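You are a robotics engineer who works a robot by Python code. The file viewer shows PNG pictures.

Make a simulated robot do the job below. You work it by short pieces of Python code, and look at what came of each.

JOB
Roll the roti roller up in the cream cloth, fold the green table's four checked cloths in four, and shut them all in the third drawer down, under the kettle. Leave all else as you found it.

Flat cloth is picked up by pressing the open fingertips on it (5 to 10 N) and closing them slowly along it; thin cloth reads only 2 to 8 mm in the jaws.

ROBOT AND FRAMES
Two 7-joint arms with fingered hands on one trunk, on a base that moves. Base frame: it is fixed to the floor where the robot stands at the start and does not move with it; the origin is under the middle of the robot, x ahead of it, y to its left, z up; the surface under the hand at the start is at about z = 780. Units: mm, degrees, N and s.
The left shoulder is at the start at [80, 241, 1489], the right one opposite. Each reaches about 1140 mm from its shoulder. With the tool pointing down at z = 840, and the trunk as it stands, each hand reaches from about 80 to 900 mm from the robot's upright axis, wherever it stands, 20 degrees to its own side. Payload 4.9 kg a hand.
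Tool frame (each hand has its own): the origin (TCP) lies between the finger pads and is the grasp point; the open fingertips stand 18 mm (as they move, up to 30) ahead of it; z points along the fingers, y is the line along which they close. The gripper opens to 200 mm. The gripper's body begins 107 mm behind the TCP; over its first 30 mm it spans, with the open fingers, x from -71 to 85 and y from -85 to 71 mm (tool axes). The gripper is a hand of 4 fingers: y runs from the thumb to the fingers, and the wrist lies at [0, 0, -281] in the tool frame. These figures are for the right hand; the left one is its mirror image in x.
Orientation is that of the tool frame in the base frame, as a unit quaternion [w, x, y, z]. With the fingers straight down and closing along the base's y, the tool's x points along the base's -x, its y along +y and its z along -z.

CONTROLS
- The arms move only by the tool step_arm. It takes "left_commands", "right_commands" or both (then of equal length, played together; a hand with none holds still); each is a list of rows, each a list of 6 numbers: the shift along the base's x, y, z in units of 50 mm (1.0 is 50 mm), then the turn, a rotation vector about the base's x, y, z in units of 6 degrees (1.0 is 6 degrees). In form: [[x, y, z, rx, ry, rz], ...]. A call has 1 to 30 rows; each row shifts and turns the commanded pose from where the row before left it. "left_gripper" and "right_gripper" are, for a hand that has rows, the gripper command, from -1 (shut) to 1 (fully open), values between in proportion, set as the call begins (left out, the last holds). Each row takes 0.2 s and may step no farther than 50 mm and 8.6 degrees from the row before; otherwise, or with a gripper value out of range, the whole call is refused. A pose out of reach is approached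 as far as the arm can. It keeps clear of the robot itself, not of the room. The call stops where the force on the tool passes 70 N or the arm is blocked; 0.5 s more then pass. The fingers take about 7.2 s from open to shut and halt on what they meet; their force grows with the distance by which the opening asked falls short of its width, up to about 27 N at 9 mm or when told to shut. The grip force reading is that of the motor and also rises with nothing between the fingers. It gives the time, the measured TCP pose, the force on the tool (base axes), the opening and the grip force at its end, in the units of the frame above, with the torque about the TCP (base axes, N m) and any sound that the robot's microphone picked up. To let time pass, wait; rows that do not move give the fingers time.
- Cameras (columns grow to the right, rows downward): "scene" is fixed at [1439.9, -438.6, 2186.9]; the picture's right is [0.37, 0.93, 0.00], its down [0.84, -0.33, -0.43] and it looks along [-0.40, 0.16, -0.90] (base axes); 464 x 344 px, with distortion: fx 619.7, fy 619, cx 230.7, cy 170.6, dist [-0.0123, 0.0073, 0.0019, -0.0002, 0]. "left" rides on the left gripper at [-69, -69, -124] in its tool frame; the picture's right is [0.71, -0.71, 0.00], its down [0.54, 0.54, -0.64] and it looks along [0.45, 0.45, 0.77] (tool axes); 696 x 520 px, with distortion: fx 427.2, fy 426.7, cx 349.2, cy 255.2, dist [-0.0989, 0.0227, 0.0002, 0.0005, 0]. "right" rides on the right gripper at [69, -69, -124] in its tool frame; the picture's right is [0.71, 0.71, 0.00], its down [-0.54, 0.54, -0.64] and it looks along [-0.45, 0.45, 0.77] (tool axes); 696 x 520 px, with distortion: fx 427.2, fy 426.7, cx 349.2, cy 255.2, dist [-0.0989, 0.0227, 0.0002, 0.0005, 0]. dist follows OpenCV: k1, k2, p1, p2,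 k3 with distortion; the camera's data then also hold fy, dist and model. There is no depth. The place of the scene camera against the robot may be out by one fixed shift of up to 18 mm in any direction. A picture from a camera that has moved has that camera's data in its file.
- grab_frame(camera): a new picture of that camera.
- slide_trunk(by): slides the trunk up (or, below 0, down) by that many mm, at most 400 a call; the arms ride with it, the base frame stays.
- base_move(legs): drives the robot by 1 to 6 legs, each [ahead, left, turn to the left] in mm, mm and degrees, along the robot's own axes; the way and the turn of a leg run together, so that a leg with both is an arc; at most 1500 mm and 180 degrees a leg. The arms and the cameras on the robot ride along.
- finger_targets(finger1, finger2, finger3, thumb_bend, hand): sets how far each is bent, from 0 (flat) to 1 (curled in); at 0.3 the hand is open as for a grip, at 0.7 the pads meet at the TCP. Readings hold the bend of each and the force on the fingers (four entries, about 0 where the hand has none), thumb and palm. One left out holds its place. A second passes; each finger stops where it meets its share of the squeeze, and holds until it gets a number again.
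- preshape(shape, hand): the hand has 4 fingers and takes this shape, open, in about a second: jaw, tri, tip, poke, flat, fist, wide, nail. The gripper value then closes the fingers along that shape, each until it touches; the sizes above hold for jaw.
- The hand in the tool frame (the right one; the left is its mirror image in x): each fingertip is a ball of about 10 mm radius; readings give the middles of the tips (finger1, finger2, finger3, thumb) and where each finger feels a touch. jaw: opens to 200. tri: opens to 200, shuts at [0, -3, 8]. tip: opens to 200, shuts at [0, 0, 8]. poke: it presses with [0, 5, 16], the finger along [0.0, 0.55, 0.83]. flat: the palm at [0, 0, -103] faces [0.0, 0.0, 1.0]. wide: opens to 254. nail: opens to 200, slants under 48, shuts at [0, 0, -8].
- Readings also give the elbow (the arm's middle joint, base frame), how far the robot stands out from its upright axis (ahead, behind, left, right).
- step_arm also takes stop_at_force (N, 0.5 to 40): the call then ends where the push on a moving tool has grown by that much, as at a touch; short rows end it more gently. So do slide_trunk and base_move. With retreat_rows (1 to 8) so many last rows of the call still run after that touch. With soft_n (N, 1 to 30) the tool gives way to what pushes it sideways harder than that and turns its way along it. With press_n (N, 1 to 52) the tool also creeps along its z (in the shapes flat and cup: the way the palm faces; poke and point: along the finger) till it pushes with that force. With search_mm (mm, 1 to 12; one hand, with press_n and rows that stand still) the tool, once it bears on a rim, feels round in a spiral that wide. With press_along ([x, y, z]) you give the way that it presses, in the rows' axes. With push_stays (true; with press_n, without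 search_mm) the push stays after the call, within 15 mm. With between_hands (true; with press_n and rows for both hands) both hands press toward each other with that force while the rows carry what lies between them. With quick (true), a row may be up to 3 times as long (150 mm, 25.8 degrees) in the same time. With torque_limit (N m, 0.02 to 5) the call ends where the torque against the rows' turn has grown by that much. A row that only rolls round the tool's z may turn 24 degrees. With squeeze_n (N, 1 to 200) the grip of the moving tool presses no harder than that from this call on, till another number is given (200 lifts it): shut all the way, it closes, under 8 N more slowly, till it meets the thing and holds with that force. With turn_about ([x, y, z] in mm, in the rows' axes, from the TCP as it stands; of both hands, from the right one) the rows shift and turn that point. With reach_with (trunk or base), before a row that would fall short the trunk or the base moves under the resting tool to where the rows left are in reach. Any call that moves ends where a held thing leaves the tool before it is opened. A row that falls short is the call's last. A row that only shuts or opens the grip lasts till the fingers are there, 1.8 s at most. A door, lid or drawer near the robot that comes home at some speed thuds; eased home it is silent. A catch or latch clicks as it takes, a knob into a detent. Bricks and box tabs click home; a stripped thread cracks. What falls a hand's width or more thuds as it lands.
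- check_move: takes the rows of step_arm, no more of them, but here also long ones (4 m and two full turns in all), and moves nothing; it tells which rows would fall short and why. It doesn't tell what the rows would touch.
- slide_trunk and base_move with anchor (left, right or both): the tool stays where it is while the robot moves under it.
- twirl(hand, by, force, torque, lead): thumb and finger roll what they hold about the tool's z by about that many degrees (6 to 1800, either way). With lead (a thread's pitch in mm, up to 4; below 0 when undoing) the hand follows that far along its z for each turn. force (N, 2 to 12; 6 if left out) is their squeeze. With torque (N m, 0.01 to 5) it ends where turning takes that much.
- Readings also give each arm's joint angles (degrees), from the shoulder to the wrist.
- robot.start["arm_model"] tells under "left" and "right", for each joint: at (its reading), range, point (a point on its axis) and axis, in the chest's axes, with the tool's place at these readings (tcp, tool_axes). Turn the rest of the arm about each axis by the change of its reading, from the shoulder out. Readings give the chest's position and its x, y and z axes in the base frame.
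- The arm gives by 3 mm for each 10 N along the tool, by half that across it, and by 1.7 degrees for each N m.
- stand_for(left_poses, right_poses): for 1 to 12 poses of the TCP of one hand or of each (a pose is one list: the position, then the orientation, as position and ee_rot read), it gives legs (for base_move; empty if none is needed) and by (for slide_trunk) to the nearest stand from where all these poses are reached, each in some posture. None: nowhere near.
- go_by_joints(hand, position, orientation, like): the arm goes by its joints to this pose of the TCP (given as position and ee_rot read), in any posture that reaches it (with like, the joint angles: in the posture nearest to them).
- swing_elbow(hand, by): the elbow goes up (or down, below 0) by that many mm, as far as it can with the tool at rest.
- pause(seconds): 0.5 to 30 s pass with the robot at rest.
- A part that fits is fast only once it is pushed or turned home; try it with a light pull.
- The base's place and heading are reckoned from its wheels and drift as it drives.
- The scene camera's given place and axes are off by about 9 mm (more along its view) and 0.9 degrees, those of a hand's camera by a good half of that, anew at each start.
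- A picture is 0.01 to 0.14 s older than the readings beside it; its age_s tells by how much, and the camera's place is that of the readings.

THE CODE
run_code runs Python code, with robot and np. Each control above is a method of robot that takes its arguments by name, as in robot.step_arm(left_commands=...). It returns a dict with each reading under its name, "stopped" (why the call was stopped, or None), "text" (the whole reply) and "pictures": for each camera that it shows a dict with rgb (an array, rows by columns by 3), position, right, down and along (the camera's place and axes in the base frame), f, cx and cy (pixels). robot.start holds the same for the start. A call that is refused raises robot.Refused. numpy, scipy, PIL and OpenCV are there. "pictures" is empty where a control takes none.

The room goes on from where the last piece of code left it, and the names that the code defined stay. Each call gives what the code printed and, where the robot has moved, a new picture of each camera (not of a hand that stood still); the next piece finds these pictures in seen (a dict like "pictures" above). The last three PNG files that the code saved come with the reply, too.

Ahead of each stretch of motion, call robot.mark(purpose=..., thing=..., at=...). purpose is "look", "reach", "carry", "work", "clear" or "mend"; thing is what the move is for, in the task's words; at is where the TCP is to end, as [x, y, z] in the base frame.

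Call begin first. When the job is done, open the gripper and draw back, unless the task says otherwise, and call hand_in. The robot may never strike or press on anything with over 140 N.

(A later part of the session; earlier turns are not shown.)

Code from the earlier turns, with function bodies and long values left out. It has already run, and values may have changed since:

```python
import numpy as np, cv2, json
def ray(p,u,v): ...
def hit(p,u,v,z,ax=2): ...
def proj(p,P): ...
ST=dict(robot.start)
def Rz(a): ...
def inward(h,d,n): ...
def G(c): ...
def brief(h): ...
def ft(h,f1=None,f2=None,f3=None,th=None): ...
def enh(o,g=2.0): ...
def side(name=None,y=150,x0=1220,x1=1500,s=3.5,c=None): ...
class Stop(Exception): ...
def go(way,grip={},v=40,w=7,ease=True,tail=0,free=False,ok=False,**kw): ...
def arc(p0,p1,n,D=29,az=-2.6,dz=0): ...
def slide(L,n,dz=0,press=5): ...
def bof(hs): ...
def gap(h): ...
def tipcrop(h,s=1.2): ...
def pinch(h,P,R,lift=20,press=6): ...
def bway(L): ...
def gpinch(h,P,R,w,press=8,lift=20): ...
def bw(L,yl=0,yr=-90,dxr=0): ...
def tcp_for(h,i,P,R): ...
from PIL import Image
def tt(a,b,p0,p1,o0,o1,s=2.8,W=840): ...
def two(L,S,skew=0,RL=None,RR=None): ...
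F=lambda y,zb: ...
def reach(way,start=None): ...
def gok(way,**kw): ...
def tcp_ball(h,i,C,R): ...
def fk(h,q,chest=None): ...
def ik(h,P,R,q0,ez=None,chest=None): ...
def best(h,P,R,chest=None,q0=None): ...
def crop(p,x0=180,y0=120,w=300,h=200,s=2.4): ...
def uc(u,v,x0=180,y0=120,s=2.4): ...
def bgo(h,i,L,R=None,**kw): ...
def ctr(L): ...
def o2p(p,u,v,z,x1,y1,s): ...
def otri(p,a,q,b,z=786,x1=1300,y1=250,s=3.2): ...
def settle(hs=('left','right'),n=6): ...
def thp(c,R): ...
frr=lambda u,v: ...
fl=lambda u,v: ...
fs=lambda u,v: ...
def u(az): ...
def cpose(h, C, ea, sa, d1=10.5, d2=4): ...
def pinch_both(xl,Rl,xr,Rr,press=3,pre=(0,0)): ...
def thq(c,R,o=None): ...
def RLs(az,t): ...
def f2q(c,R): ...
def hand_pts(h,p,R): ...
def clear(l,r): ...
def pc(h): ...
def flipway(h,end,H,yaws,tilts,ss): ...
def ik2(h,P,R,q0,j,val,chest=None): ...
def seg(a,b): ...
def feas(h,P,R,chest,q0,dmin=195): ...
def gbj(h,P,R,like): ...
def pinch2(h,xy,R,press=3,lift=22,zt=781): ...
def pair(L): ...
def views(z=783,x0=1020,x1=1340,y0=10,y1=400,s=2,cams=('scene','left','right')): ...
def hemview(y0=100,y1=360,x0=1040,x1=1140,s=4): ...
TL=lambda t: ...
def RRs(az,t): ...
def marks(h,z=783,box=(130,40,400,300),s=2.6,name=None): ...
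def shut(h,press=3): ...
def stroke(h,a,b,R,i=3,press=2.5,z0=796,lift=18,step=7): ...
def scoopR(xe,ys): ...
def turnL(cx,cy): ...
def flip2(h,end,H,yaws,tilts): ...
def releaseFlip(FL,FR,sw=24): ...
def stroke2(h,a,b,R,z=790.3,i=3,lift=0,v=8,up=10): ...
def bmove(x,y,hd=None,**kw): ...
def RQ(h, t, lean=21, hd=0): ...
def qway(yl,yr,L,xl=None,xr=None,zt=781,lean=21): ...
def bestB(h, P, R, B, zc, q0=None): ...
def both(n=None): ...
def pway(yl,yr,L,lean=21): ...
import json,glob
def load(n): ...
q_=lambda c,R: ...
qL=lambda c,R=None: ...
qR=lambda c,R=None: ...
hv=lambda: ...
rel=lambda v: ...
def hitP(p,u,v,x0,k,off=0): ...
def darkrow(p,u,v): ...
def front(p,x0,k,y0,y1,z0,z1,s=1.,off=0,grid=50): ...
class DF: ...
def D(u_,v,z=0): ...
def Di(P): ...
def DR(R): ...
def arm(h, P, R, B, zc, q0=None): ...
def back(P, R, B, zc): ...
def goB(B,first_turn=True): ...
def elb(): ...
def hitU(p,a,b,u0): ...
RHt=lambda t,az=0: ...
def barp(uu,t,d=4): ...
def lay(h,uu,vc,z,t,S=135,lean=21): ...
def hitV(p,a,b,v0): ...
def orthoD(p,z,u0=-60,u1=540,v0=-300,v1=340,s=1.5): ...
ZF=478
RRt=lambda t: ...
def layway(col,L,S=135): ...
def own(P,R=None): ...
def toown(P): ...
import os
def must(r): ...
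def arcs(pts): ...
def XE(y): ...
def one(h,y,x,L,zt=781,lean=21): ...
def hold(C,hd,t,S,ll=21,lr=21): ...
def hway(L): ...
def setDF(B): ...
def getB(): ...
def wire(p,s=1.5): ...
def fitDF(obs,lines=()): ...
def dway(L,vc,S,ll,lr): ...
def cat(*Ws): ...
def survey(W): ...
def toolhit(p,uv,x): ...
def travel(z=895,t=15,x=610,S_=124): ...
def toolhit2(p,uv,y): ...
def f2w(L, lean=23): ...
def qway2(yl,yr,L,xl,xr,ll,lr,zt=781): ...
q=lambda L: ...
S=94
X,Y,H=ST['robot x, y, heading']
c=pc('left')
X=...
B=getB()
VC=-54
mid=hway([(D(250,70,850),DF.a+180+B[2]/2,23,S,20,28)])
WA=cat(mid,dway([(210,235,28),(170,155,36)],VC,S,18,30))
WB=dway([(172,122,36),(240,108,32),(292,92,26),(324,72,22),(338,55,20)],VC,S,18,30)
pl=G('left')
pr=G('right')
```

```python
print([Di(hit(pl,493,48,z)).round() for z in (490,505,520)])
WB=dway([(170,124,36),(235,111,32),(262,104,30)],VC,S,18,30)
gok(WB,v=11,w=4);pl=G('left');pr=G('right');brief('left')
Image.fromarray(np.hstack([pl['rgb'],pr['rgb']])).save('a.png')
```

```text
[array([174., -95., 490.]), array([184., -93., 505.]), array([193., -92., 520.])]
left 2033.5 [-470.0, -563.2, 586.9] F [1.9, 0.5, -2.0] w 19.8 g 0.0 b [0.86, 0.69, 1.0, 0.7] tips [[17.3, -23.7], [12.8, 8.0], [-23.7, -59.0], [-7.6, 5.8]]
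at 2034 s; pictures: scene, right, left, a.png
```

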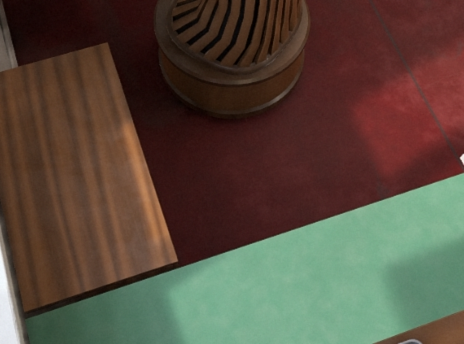

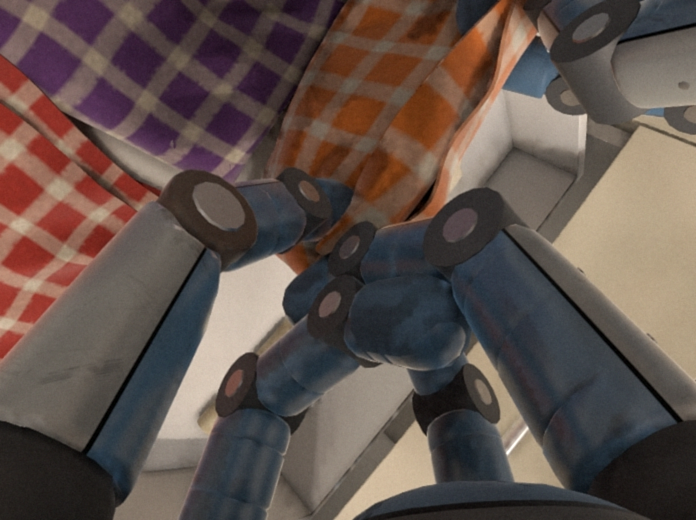

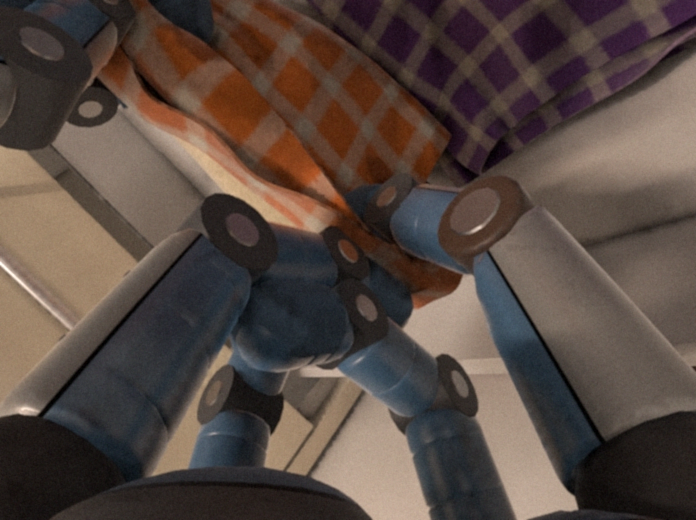

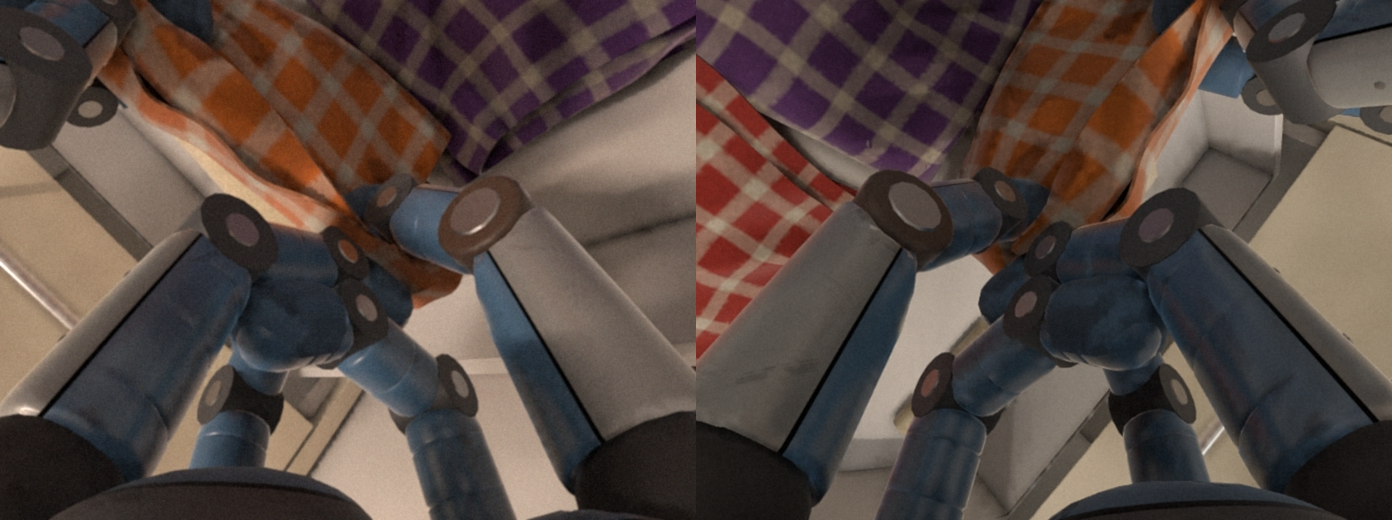

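```python
print(Di(hit(pl,450,138,482)).round())
WB=dway([(300,97,26),(328,77,22),(340,56,20)],VC,S,18,30)
r=gok(WB,v=8,w=4,stop_at_force=8,ok=True);brief('left');brief('right');elb()
pl=G('left');pr=G('right')
Image.fromarray(np.hstack([pl['rgb'],pr['rgb']])).save('a.png')
```

```text
[ 252. -113.  482.]
left 2038.2 [-393.8, -567.5, 539.9] F [2.0, 2.4, -1.8] w 19.8 g 0.0 b [0.86, 0.69, 1.0, 0.7] tips [[17.3, -23.7], [12.8, 8.0], [-23.7, -59.0], [-7.6, 5.8]] 
right 2038.2 [-388.4, -467.1, 539.2] F [-2.1, -1.5, -0.5] w 19.8 g 0.1 b [0.86, 0.69, 1.0, 0.7] tips [[-17.1, -24.4], [13.7, 7.4], [25.5, -58.0], [-7.1, 6.5]] 
elbows [747.   9. 992.] [ 313.  464. 1003.] tcp [ 345.5 -103.4  539.9] [345.4  -2.9 539.2]
at 2038 s; pictures: scene, right, left, a.png
```

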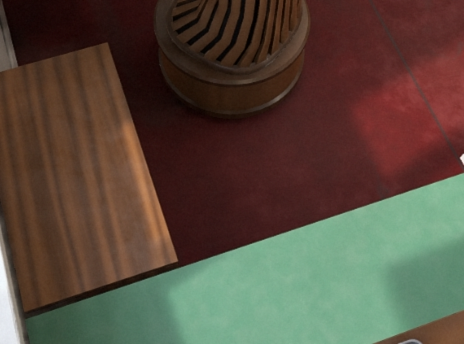

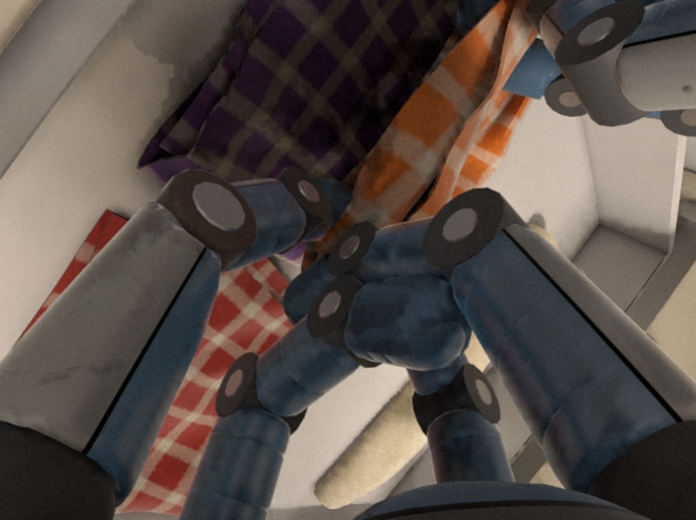

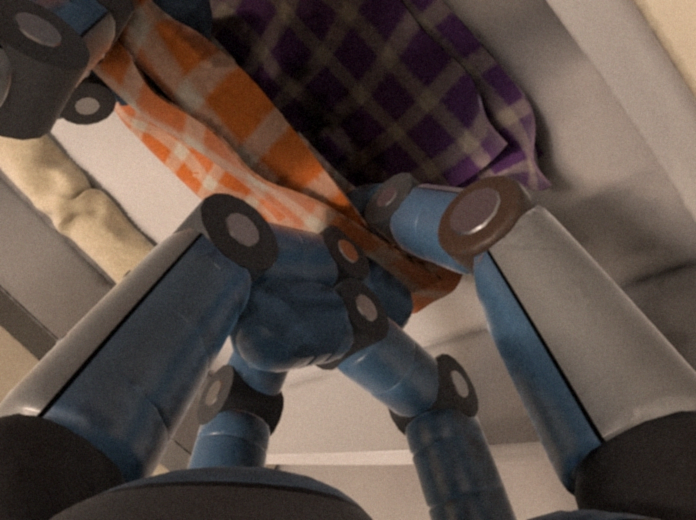

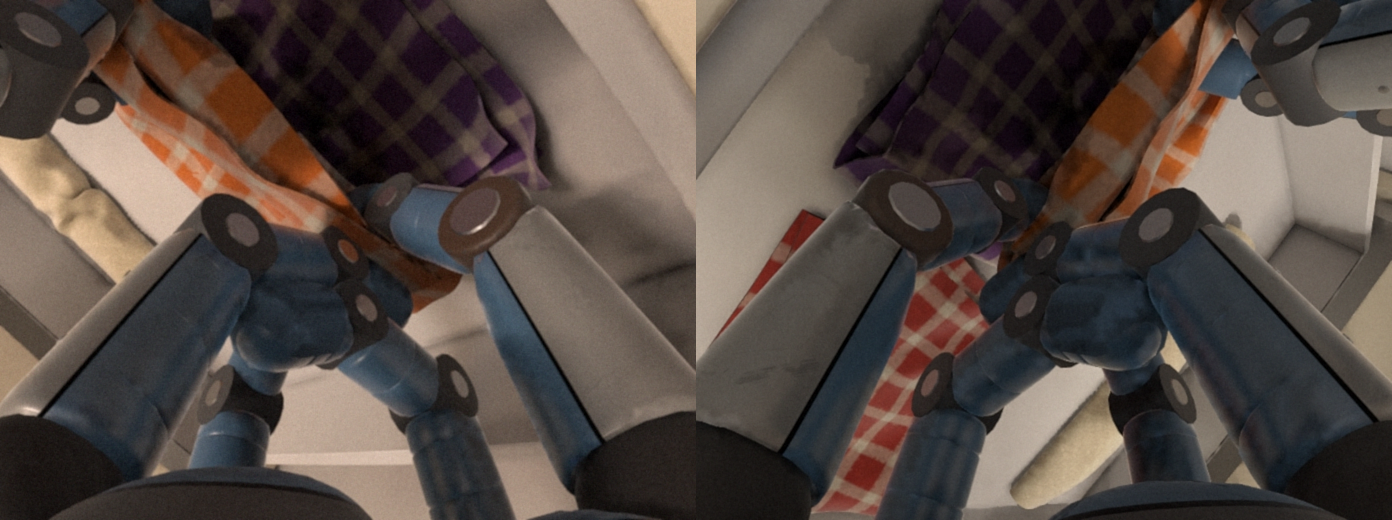

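```python
robot.mark(purpose='clear',thing='orange checked cloth',at=[float(v) for v in D(345,-50,680)])
ft('left',None,.66,None,.635);ft('right',None,.66,None,.635)
f0=np.hstack([G('left')['rgb'],G('right')['rgb']])
gok(dway([(345,74,20),(353,102,20)],VC,S+3,18,30),v=7,w=4)
f1=np.hstack([G('left')['rgb'],G('right')['rgb']]);brief('left');brief('right')
Image.fromarray(np.vstack([f0,f1])).save('b.png')
```

```text
left 2039.5 [-393.8, -567.9, 539.9] F [2.1, 1.1, -2.0] w 25.2 g 0.2 b [0.86, 0.66, 1.0, 0.64] tips [[17.3, -23.7], [19.0, 8.5], [-23.7, -59.0], [-22.5, 5.2]] 
right 2040.7 [-388.3, -466.9, 539.2] F [-2.0, -0.1, -0.4] w 25.6 g 0.0 b [0.86, 0.66, 1.0, 0.64] tips [[-17.1, -24.4], [20.4, 8.0], [25.5, -58.0], [-23.2, 5.3]] 
left 2044.3 [-380.8, -569.1, 585.1] F [2.1, 0.2, -2.4] w 24.8 g 0.1 b [0.86, 0.66, 1.0, 0.64] tips [[17.3, -23.7], [19.0, 8.5], [-23.7, -59.0], [-22.6, 3.4]] 
right 2044.3 [-376.0, -467.1, 585.7] F [-1.5, 0.8, -1.1] w 25.6 g 0.1 b [0.86, 0.66, 1.0, 0.64] tips [[-17.1, -24.4], [20.4, 8.0], [25.5, -58.0], [-23.2, 5.3]]
at 2044 s; pictures: scene, right, left, b.png
```

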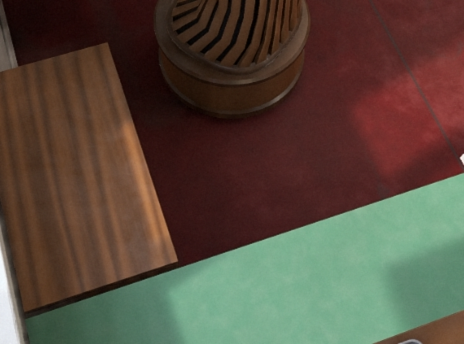

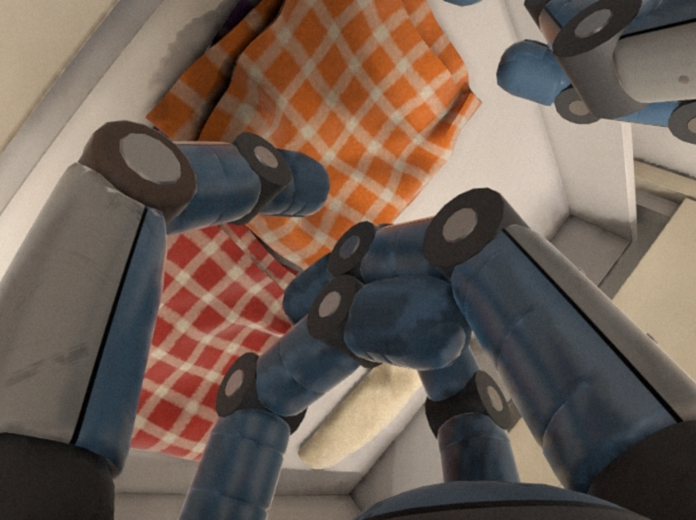

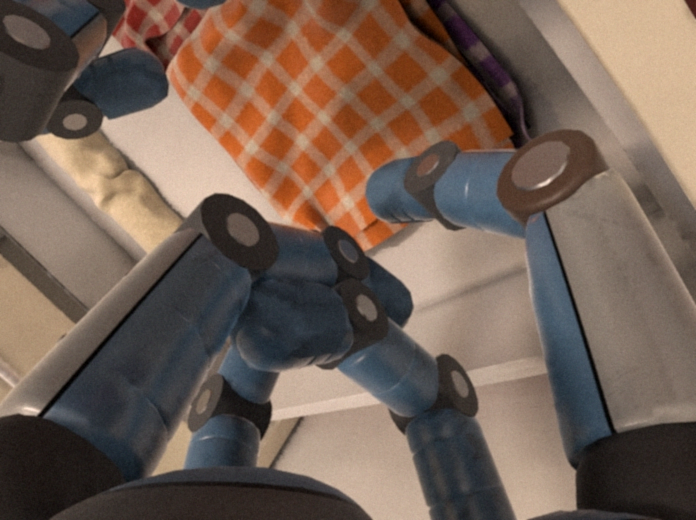

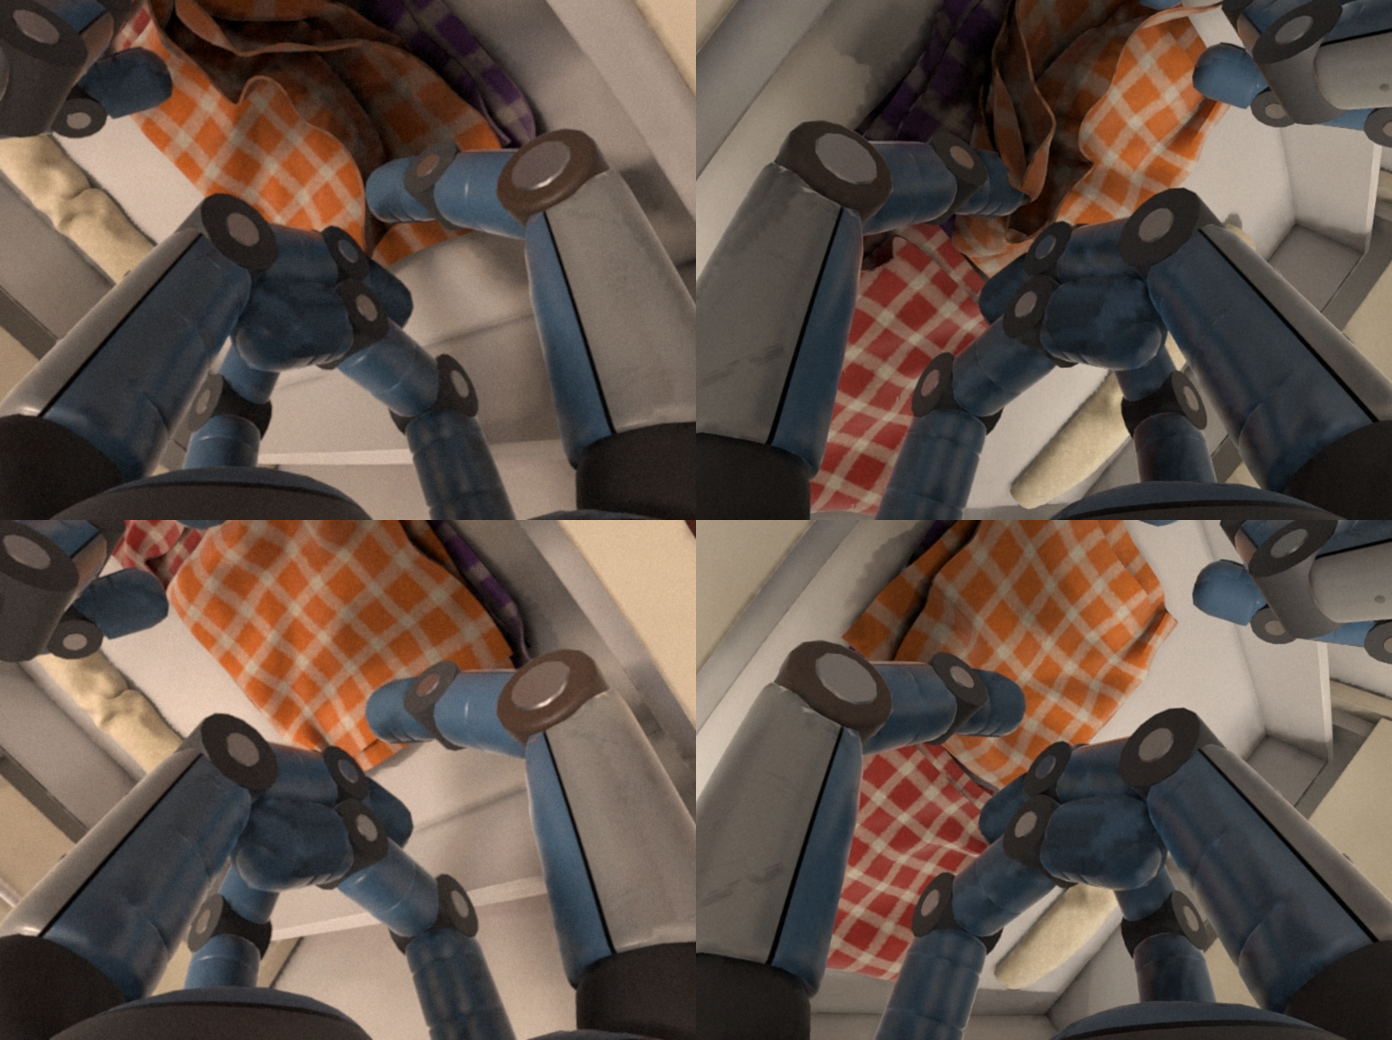

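```python
gok(dway([(330,215,16)],VC+5,112,19,25),v=24,w=4)
pl=G('left');pr=G('right')
Image.fromarray(np.hstack([orthoD(p_,ZF+20,u0=150,u1=460,v0=-220,v1=100,s=2.6) for p_ in (pl,pr)])).save('a.png')
```

```text
at 2046 s; pictures: scene, right, left, a.png
```

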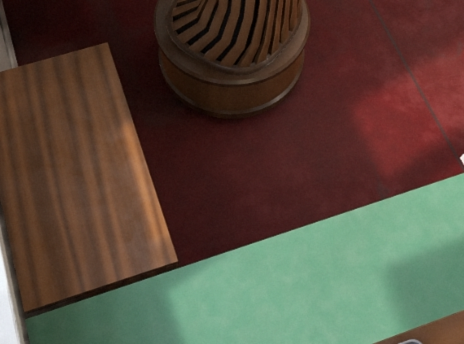

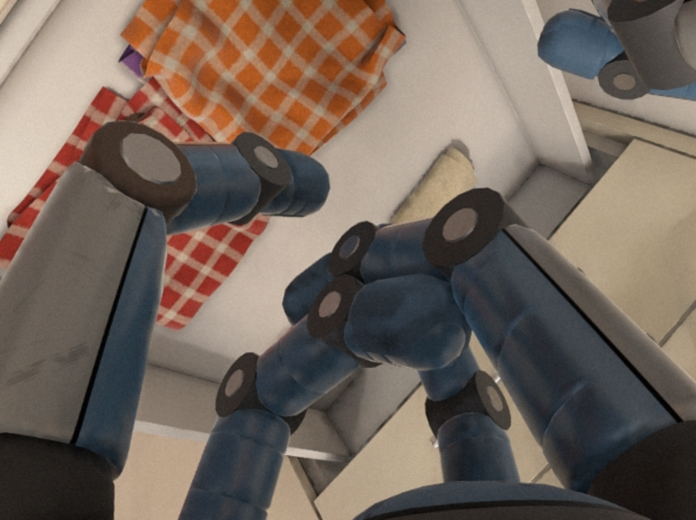

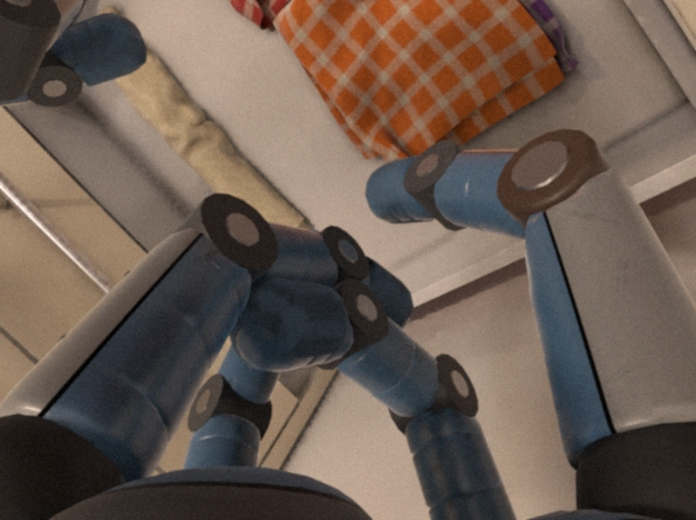

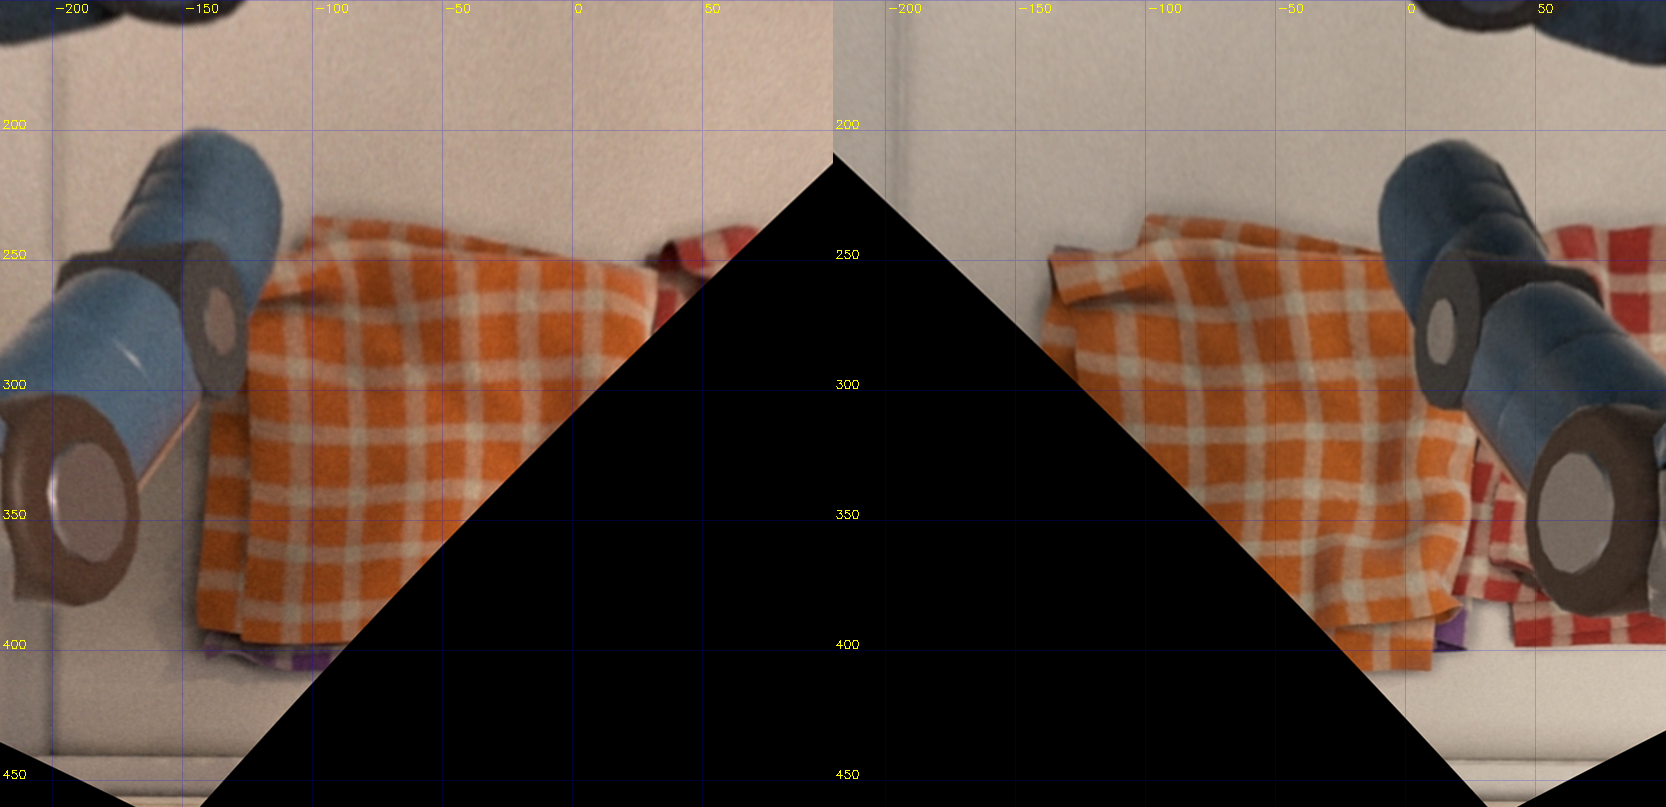

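```python
def whosees(Ts,minhits=1):
    cand={}
    for f in glob.glob('pics/*.json'):
        n=os.path.basename(f)[:-5]
        if 'scene' in n: continue
        j=json.load(open(f))
        if 'position' not in j: continue
        k=0
        for T in Ts:
            c=np.array([j['right'],j['down'],j['along']])@(np.array(T)-np.array(j['position']))
            k+=int(c[2]>0 and abs(c[0]/c[2])<.8 and abs(c[1]/c[2])<.58)
        if k>=minhits: cand[tuple(np.round(np.array(j['position'])/60))+tuple(np.round(np.array(j['along'])*4))]=(k,n)
    return sorted(cand.values(),reverse=True)
Ts=[(x,y,z) for x in (400,600,800) for y in (1000,1200) for z in (0,400,800,1100)]
c=whosees(Ts,8);print(c[:12])
ims=[]
for k,n in c[:4]:
    p=load(n);im=p['rgb'].copy()
    for T in Ts:
        if ((np.array(T)-p['position'])@p['along'])>100:
            x,y=proj(p,T)[0]
            if abs(x)<2000 and abs(y)<2000: cv2.circle(im,(int(x),int(y)),4,(0,255,0) if T[2]==0 else (255,255,0) if T[2]<1000 else (255,0,255),1)
    ims.append(im)
while len(ims)<4: ims.append(np.zeros_like(ims[0]))
Image.fromarray(np.vstack([np.hstack(ims[:2]),np.hstack(ims[2:])])).save('a.png')
```

```text
[(17, '005_left'), (13, '1402_left'), (12, '744_left'), (12, '1390_left'), (12, '1378_left'), (11, '1369_left'), (11, '001_left'), (10, '1397_left'), (9, '1386_left')]
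at 2046 s; pictures: a.png
```

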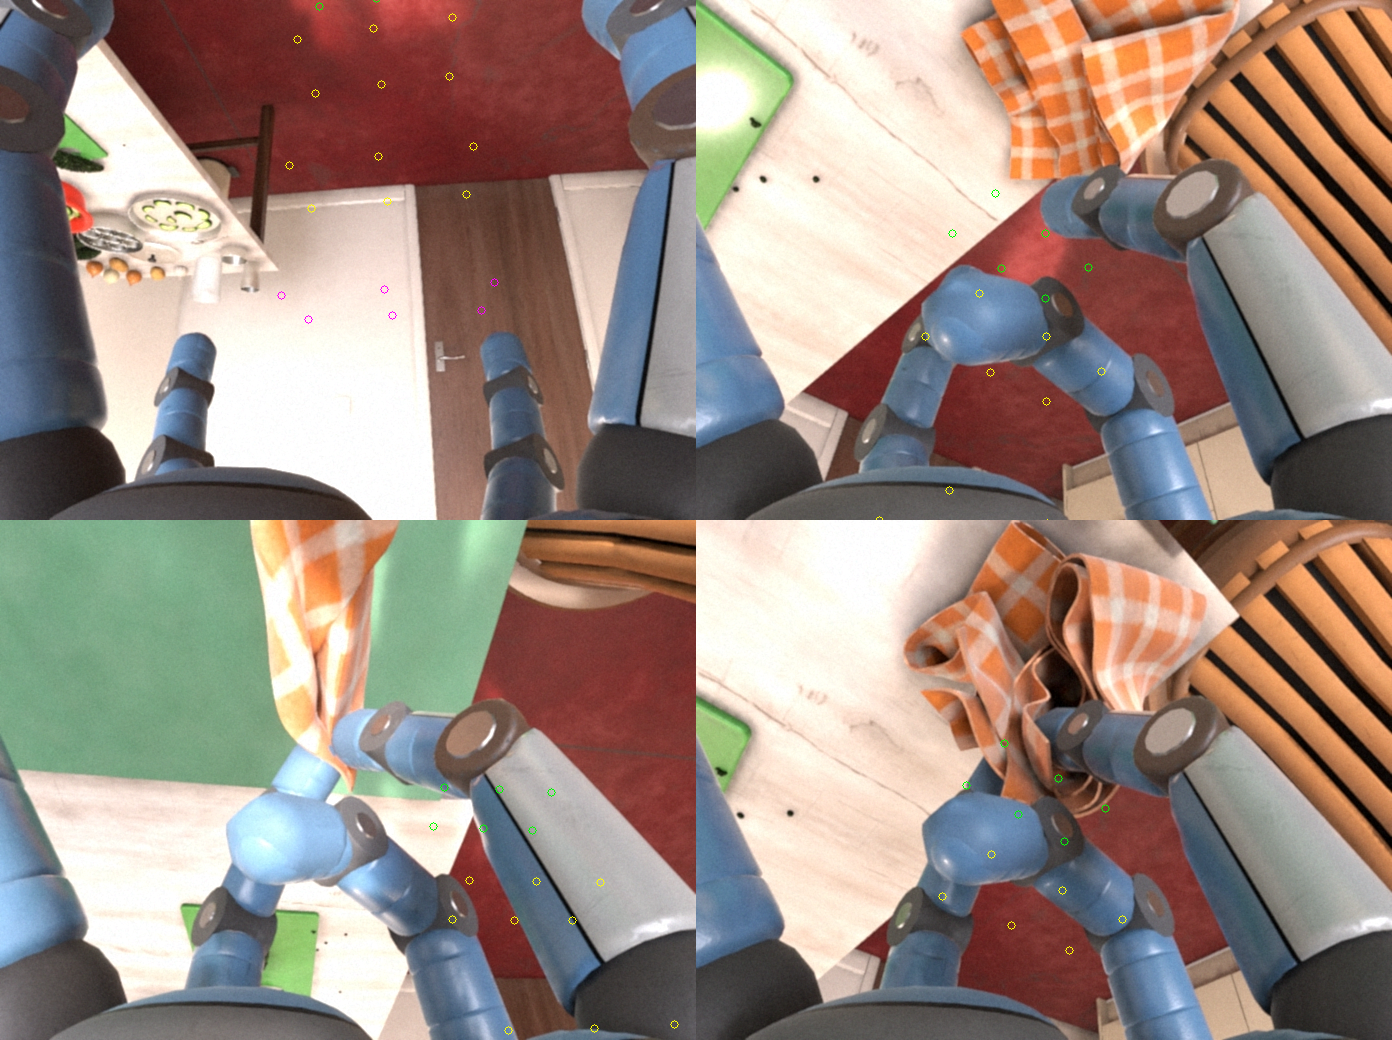

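```python
robot.mark(purpose='reach',thing='blue checked cloth',at=[985,540,860])
W=travel(z=880,x=600)
ft('left',None,.53,None,.50);ft('right',None,.53,None,.50)
gok(W,v=32,w=6);elb()
ft('left',None,None,None,.625);ft('right',None,None,None,.625)
if Di(ST['left_elbow'])[1]>-110:
    must(robot.base_move(legs=arcs([(215,330,-109),(338,535,-109)])));print(ST['robot x, y, heading'],ST['clock'])
    P=views(z=760,x0=930,x1=1190,y0=390,y1=690,s=3.2,cams=('left','right'))
```

```text
left 2047.4 [-405.0, -570.8, 698.7] F [1.6, 0.5, -2.4] w 49.3 g 0.1 b [0.86, 0.56, 1.0, 0.5] tips [[17.3, -23.7], [46.3, 6.6], [-23.7, -59.0], [-54.8, 5.3]] 
right 2048.7 [-397.9, -453.3, 698.3] F [-0.8, 1.0, -0.1] w 49.7 g 0.1 b [0.86, 0.56, 1.0, 0.5] tips [[-17.1, -24.4], [44.6, 7.7], [25.5, -58.0], [-55.8, 6.0]] 
elbows [ 768.  -48. 1072.] [  97.  760. 1310.] tcp [283.  166.7 892.1] [207.5 269.3 892.9]
left 2053.6 [-441.3, -294.3, 892.2] F [1.5, 0.3, -2.1] w 32.0 g 0.1 b [0.86, 0.53, 1.0, 0.62] tips [[17.3, -23.7], [52.2, 7.7], [-23.7, -59.0], [-30.1, 7.7]] 
right 2054.6 [-511.0, -187.7, 892.8] F [0.1, 1.9, 0.4] w 32.0 g 0.1 b [0.86, 0.53, 1.0, 0.63] tips [[-17.1, -24.4], [52.3, 7.8], [25.5, -58.0], [-30.1, 8.5]] 
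[341.9, 549.5, -0.2] 2064.0
at 2064 s; pictures: scene, right, left, l.png, r.png
```

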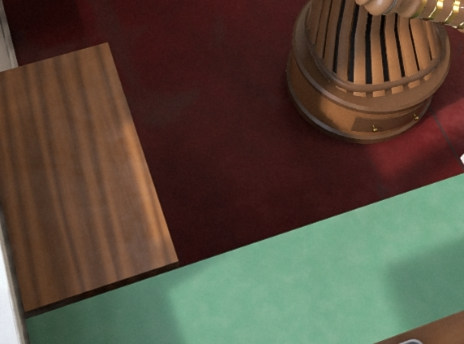

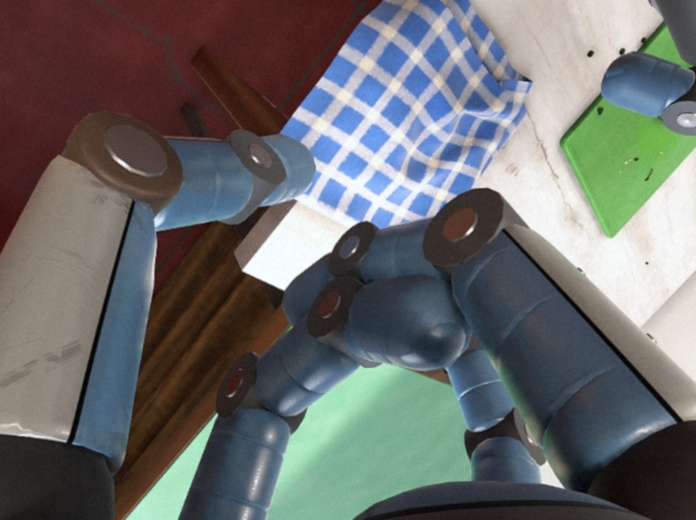

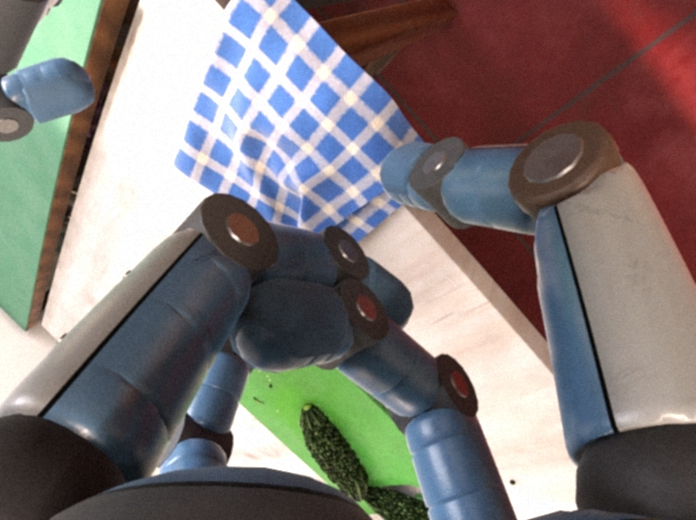

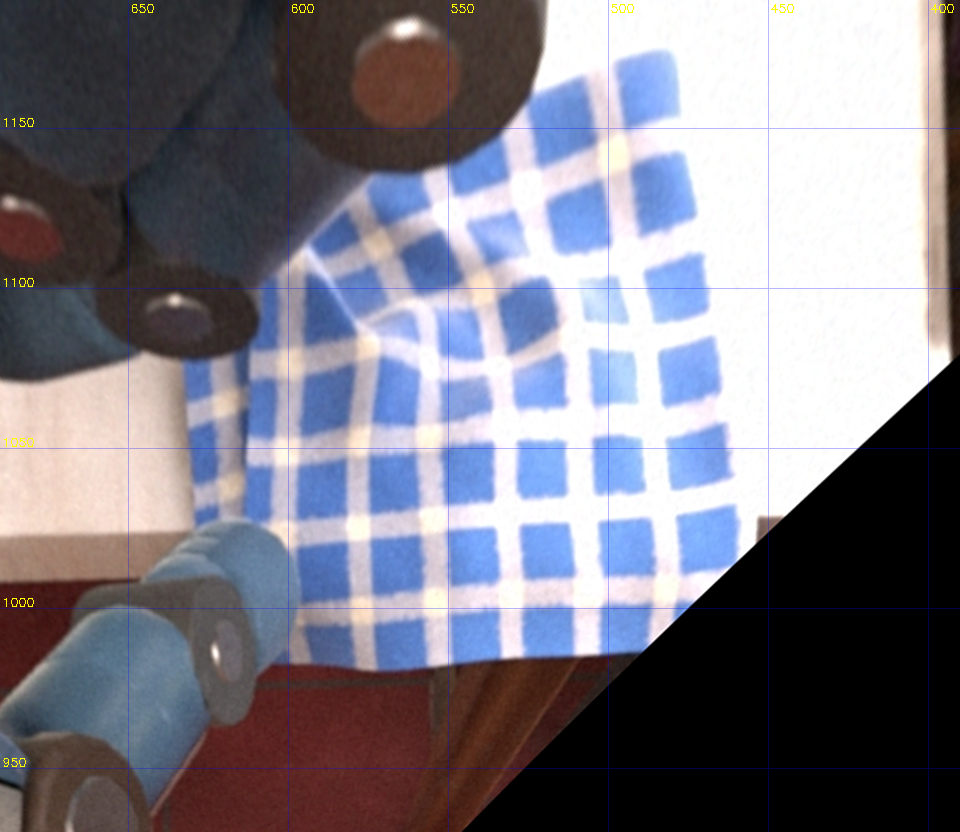

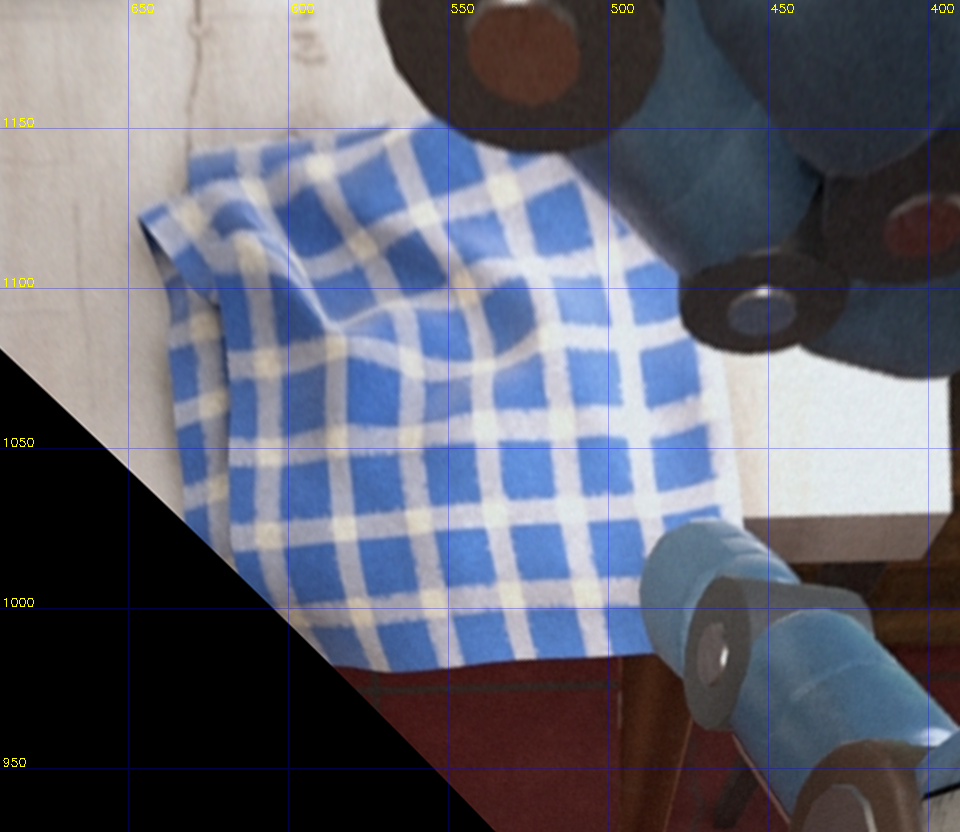

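```python
def XE(y): return 1028.6-.028*(y-455)
yl,yr,ll,lr=588,482,22,22;xl,xr=XE(yl)-.3,XE(yr)-.5
q=lambda L: qway2(yl,yr,L,xl,xr,ll,lr,760)
robot.mark(purpose='reach',thing='blue checked cloth',at=[1050,535,782])
gok(q([(-66,825,32)]),v=22,w=6)
P=views(z=760,x0=950,x1=1090,y0=410,y1=680,s=3.6,cams=('left','right'))
print(P['left']['position'].round(),P['right']['position'].round())
```

```text
[847. 574. 908.] [850. 496. 906.]
at 2065 s; pictures: scene, right, left, l.png, r.png
```

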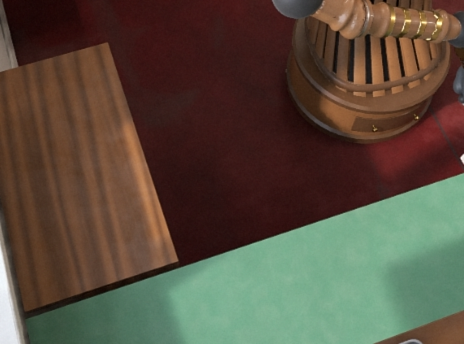

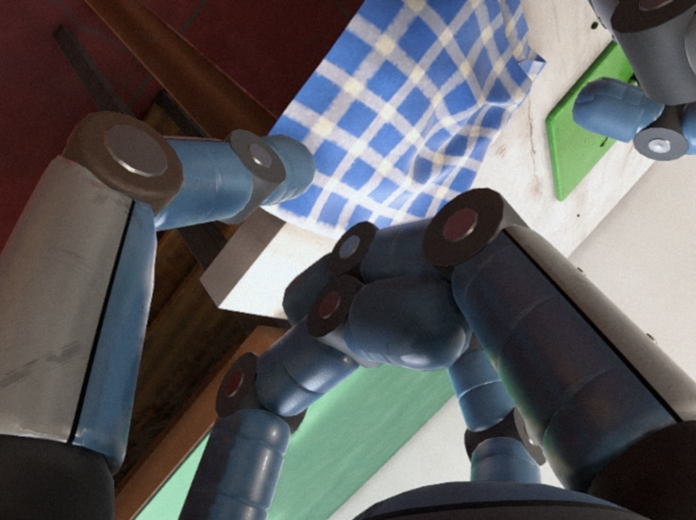

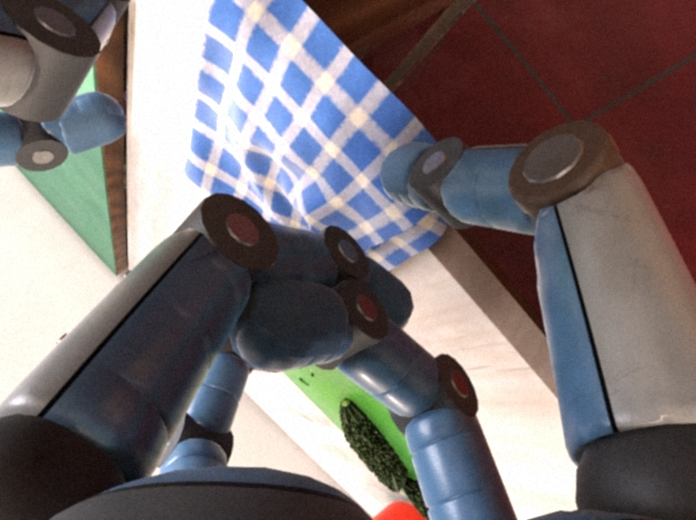

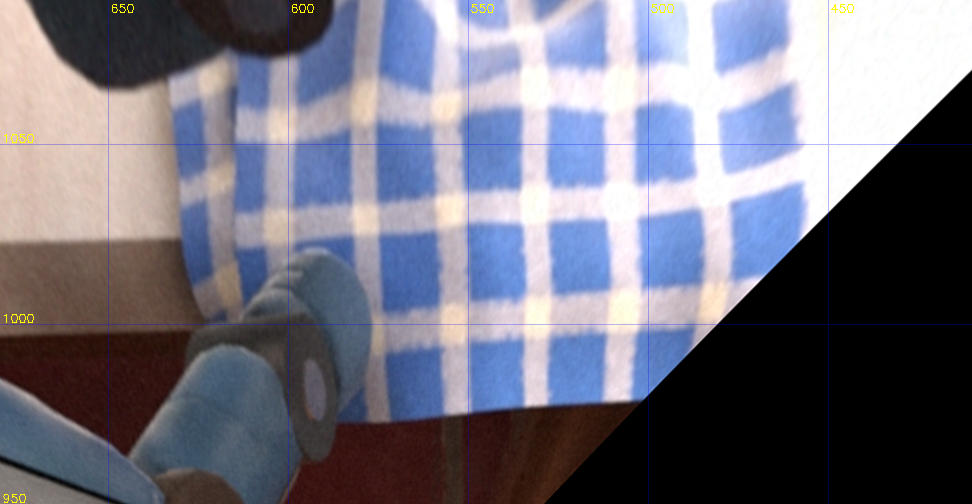

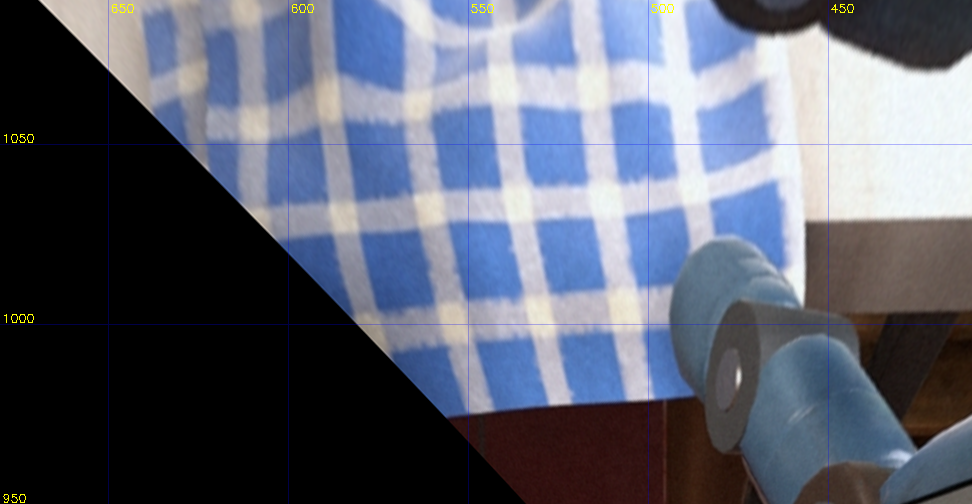

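```python
gok(q([(-70,788,44),(-66,743,50),(-30,742,50),(-16,751,50),(-10.8,764,49)]),v=12,w=6);brief('left');brief('right');fr=[both()]
gok(q([(-10.6,781,46),(-8.5,787.5,38),(-5.7,791.5,28),(-3.2,794.5,17)]),v=7,w=5);brief('left');brief('right');fr.append(both())
Image.fromarray(np.vstack(fr)).save('o.png')
```

```text
left 2068.7 [1027.2, 590.3, 767.4] F [-0.2, 0.6, -2.2] w 32.0 g 0.0 b [0.86, 0.53, 1.0, 0.62] tips [[17.3, -23.7], [51.6, 7.9], [-23.7, -59.0], [-30.1, 7.7]] 
right 2068.7 [1029.5, 480.1, 767.1] F [-0.8, -2.0, 0.1] w 32.0 g 0.1 b [0.86, 0.53, 1.0, 0.62] tips [[-17.1, -24.4], [52.3, 7.8], [25.5, -58.0], [-30.2, 7.5]] 
left 2071.9 [1045.1, 590.8, 787.4] F [-0.7, 0.6, -2.2] w 32.0 g 0.1 b [0.86, 0.53, 1.0, 0.62] tips [[17.3, -23.7], [51.6, 7.9], [-23.7, -59.0], [-30.1, 7.7]] 
right 2071.9 [1048.5, 479.3, 788.0] F [0.2, -0.9, -0.4] w 32.0 g 0.2 b [0.86, 0.53, 1.0, 0.62] tips [[-17.1, -24.4], [52.3, 7.8], [25.5, -58.0], [-30.2, 7.5]]
at 2072 s; pictures: scene, right, left, o.png
```

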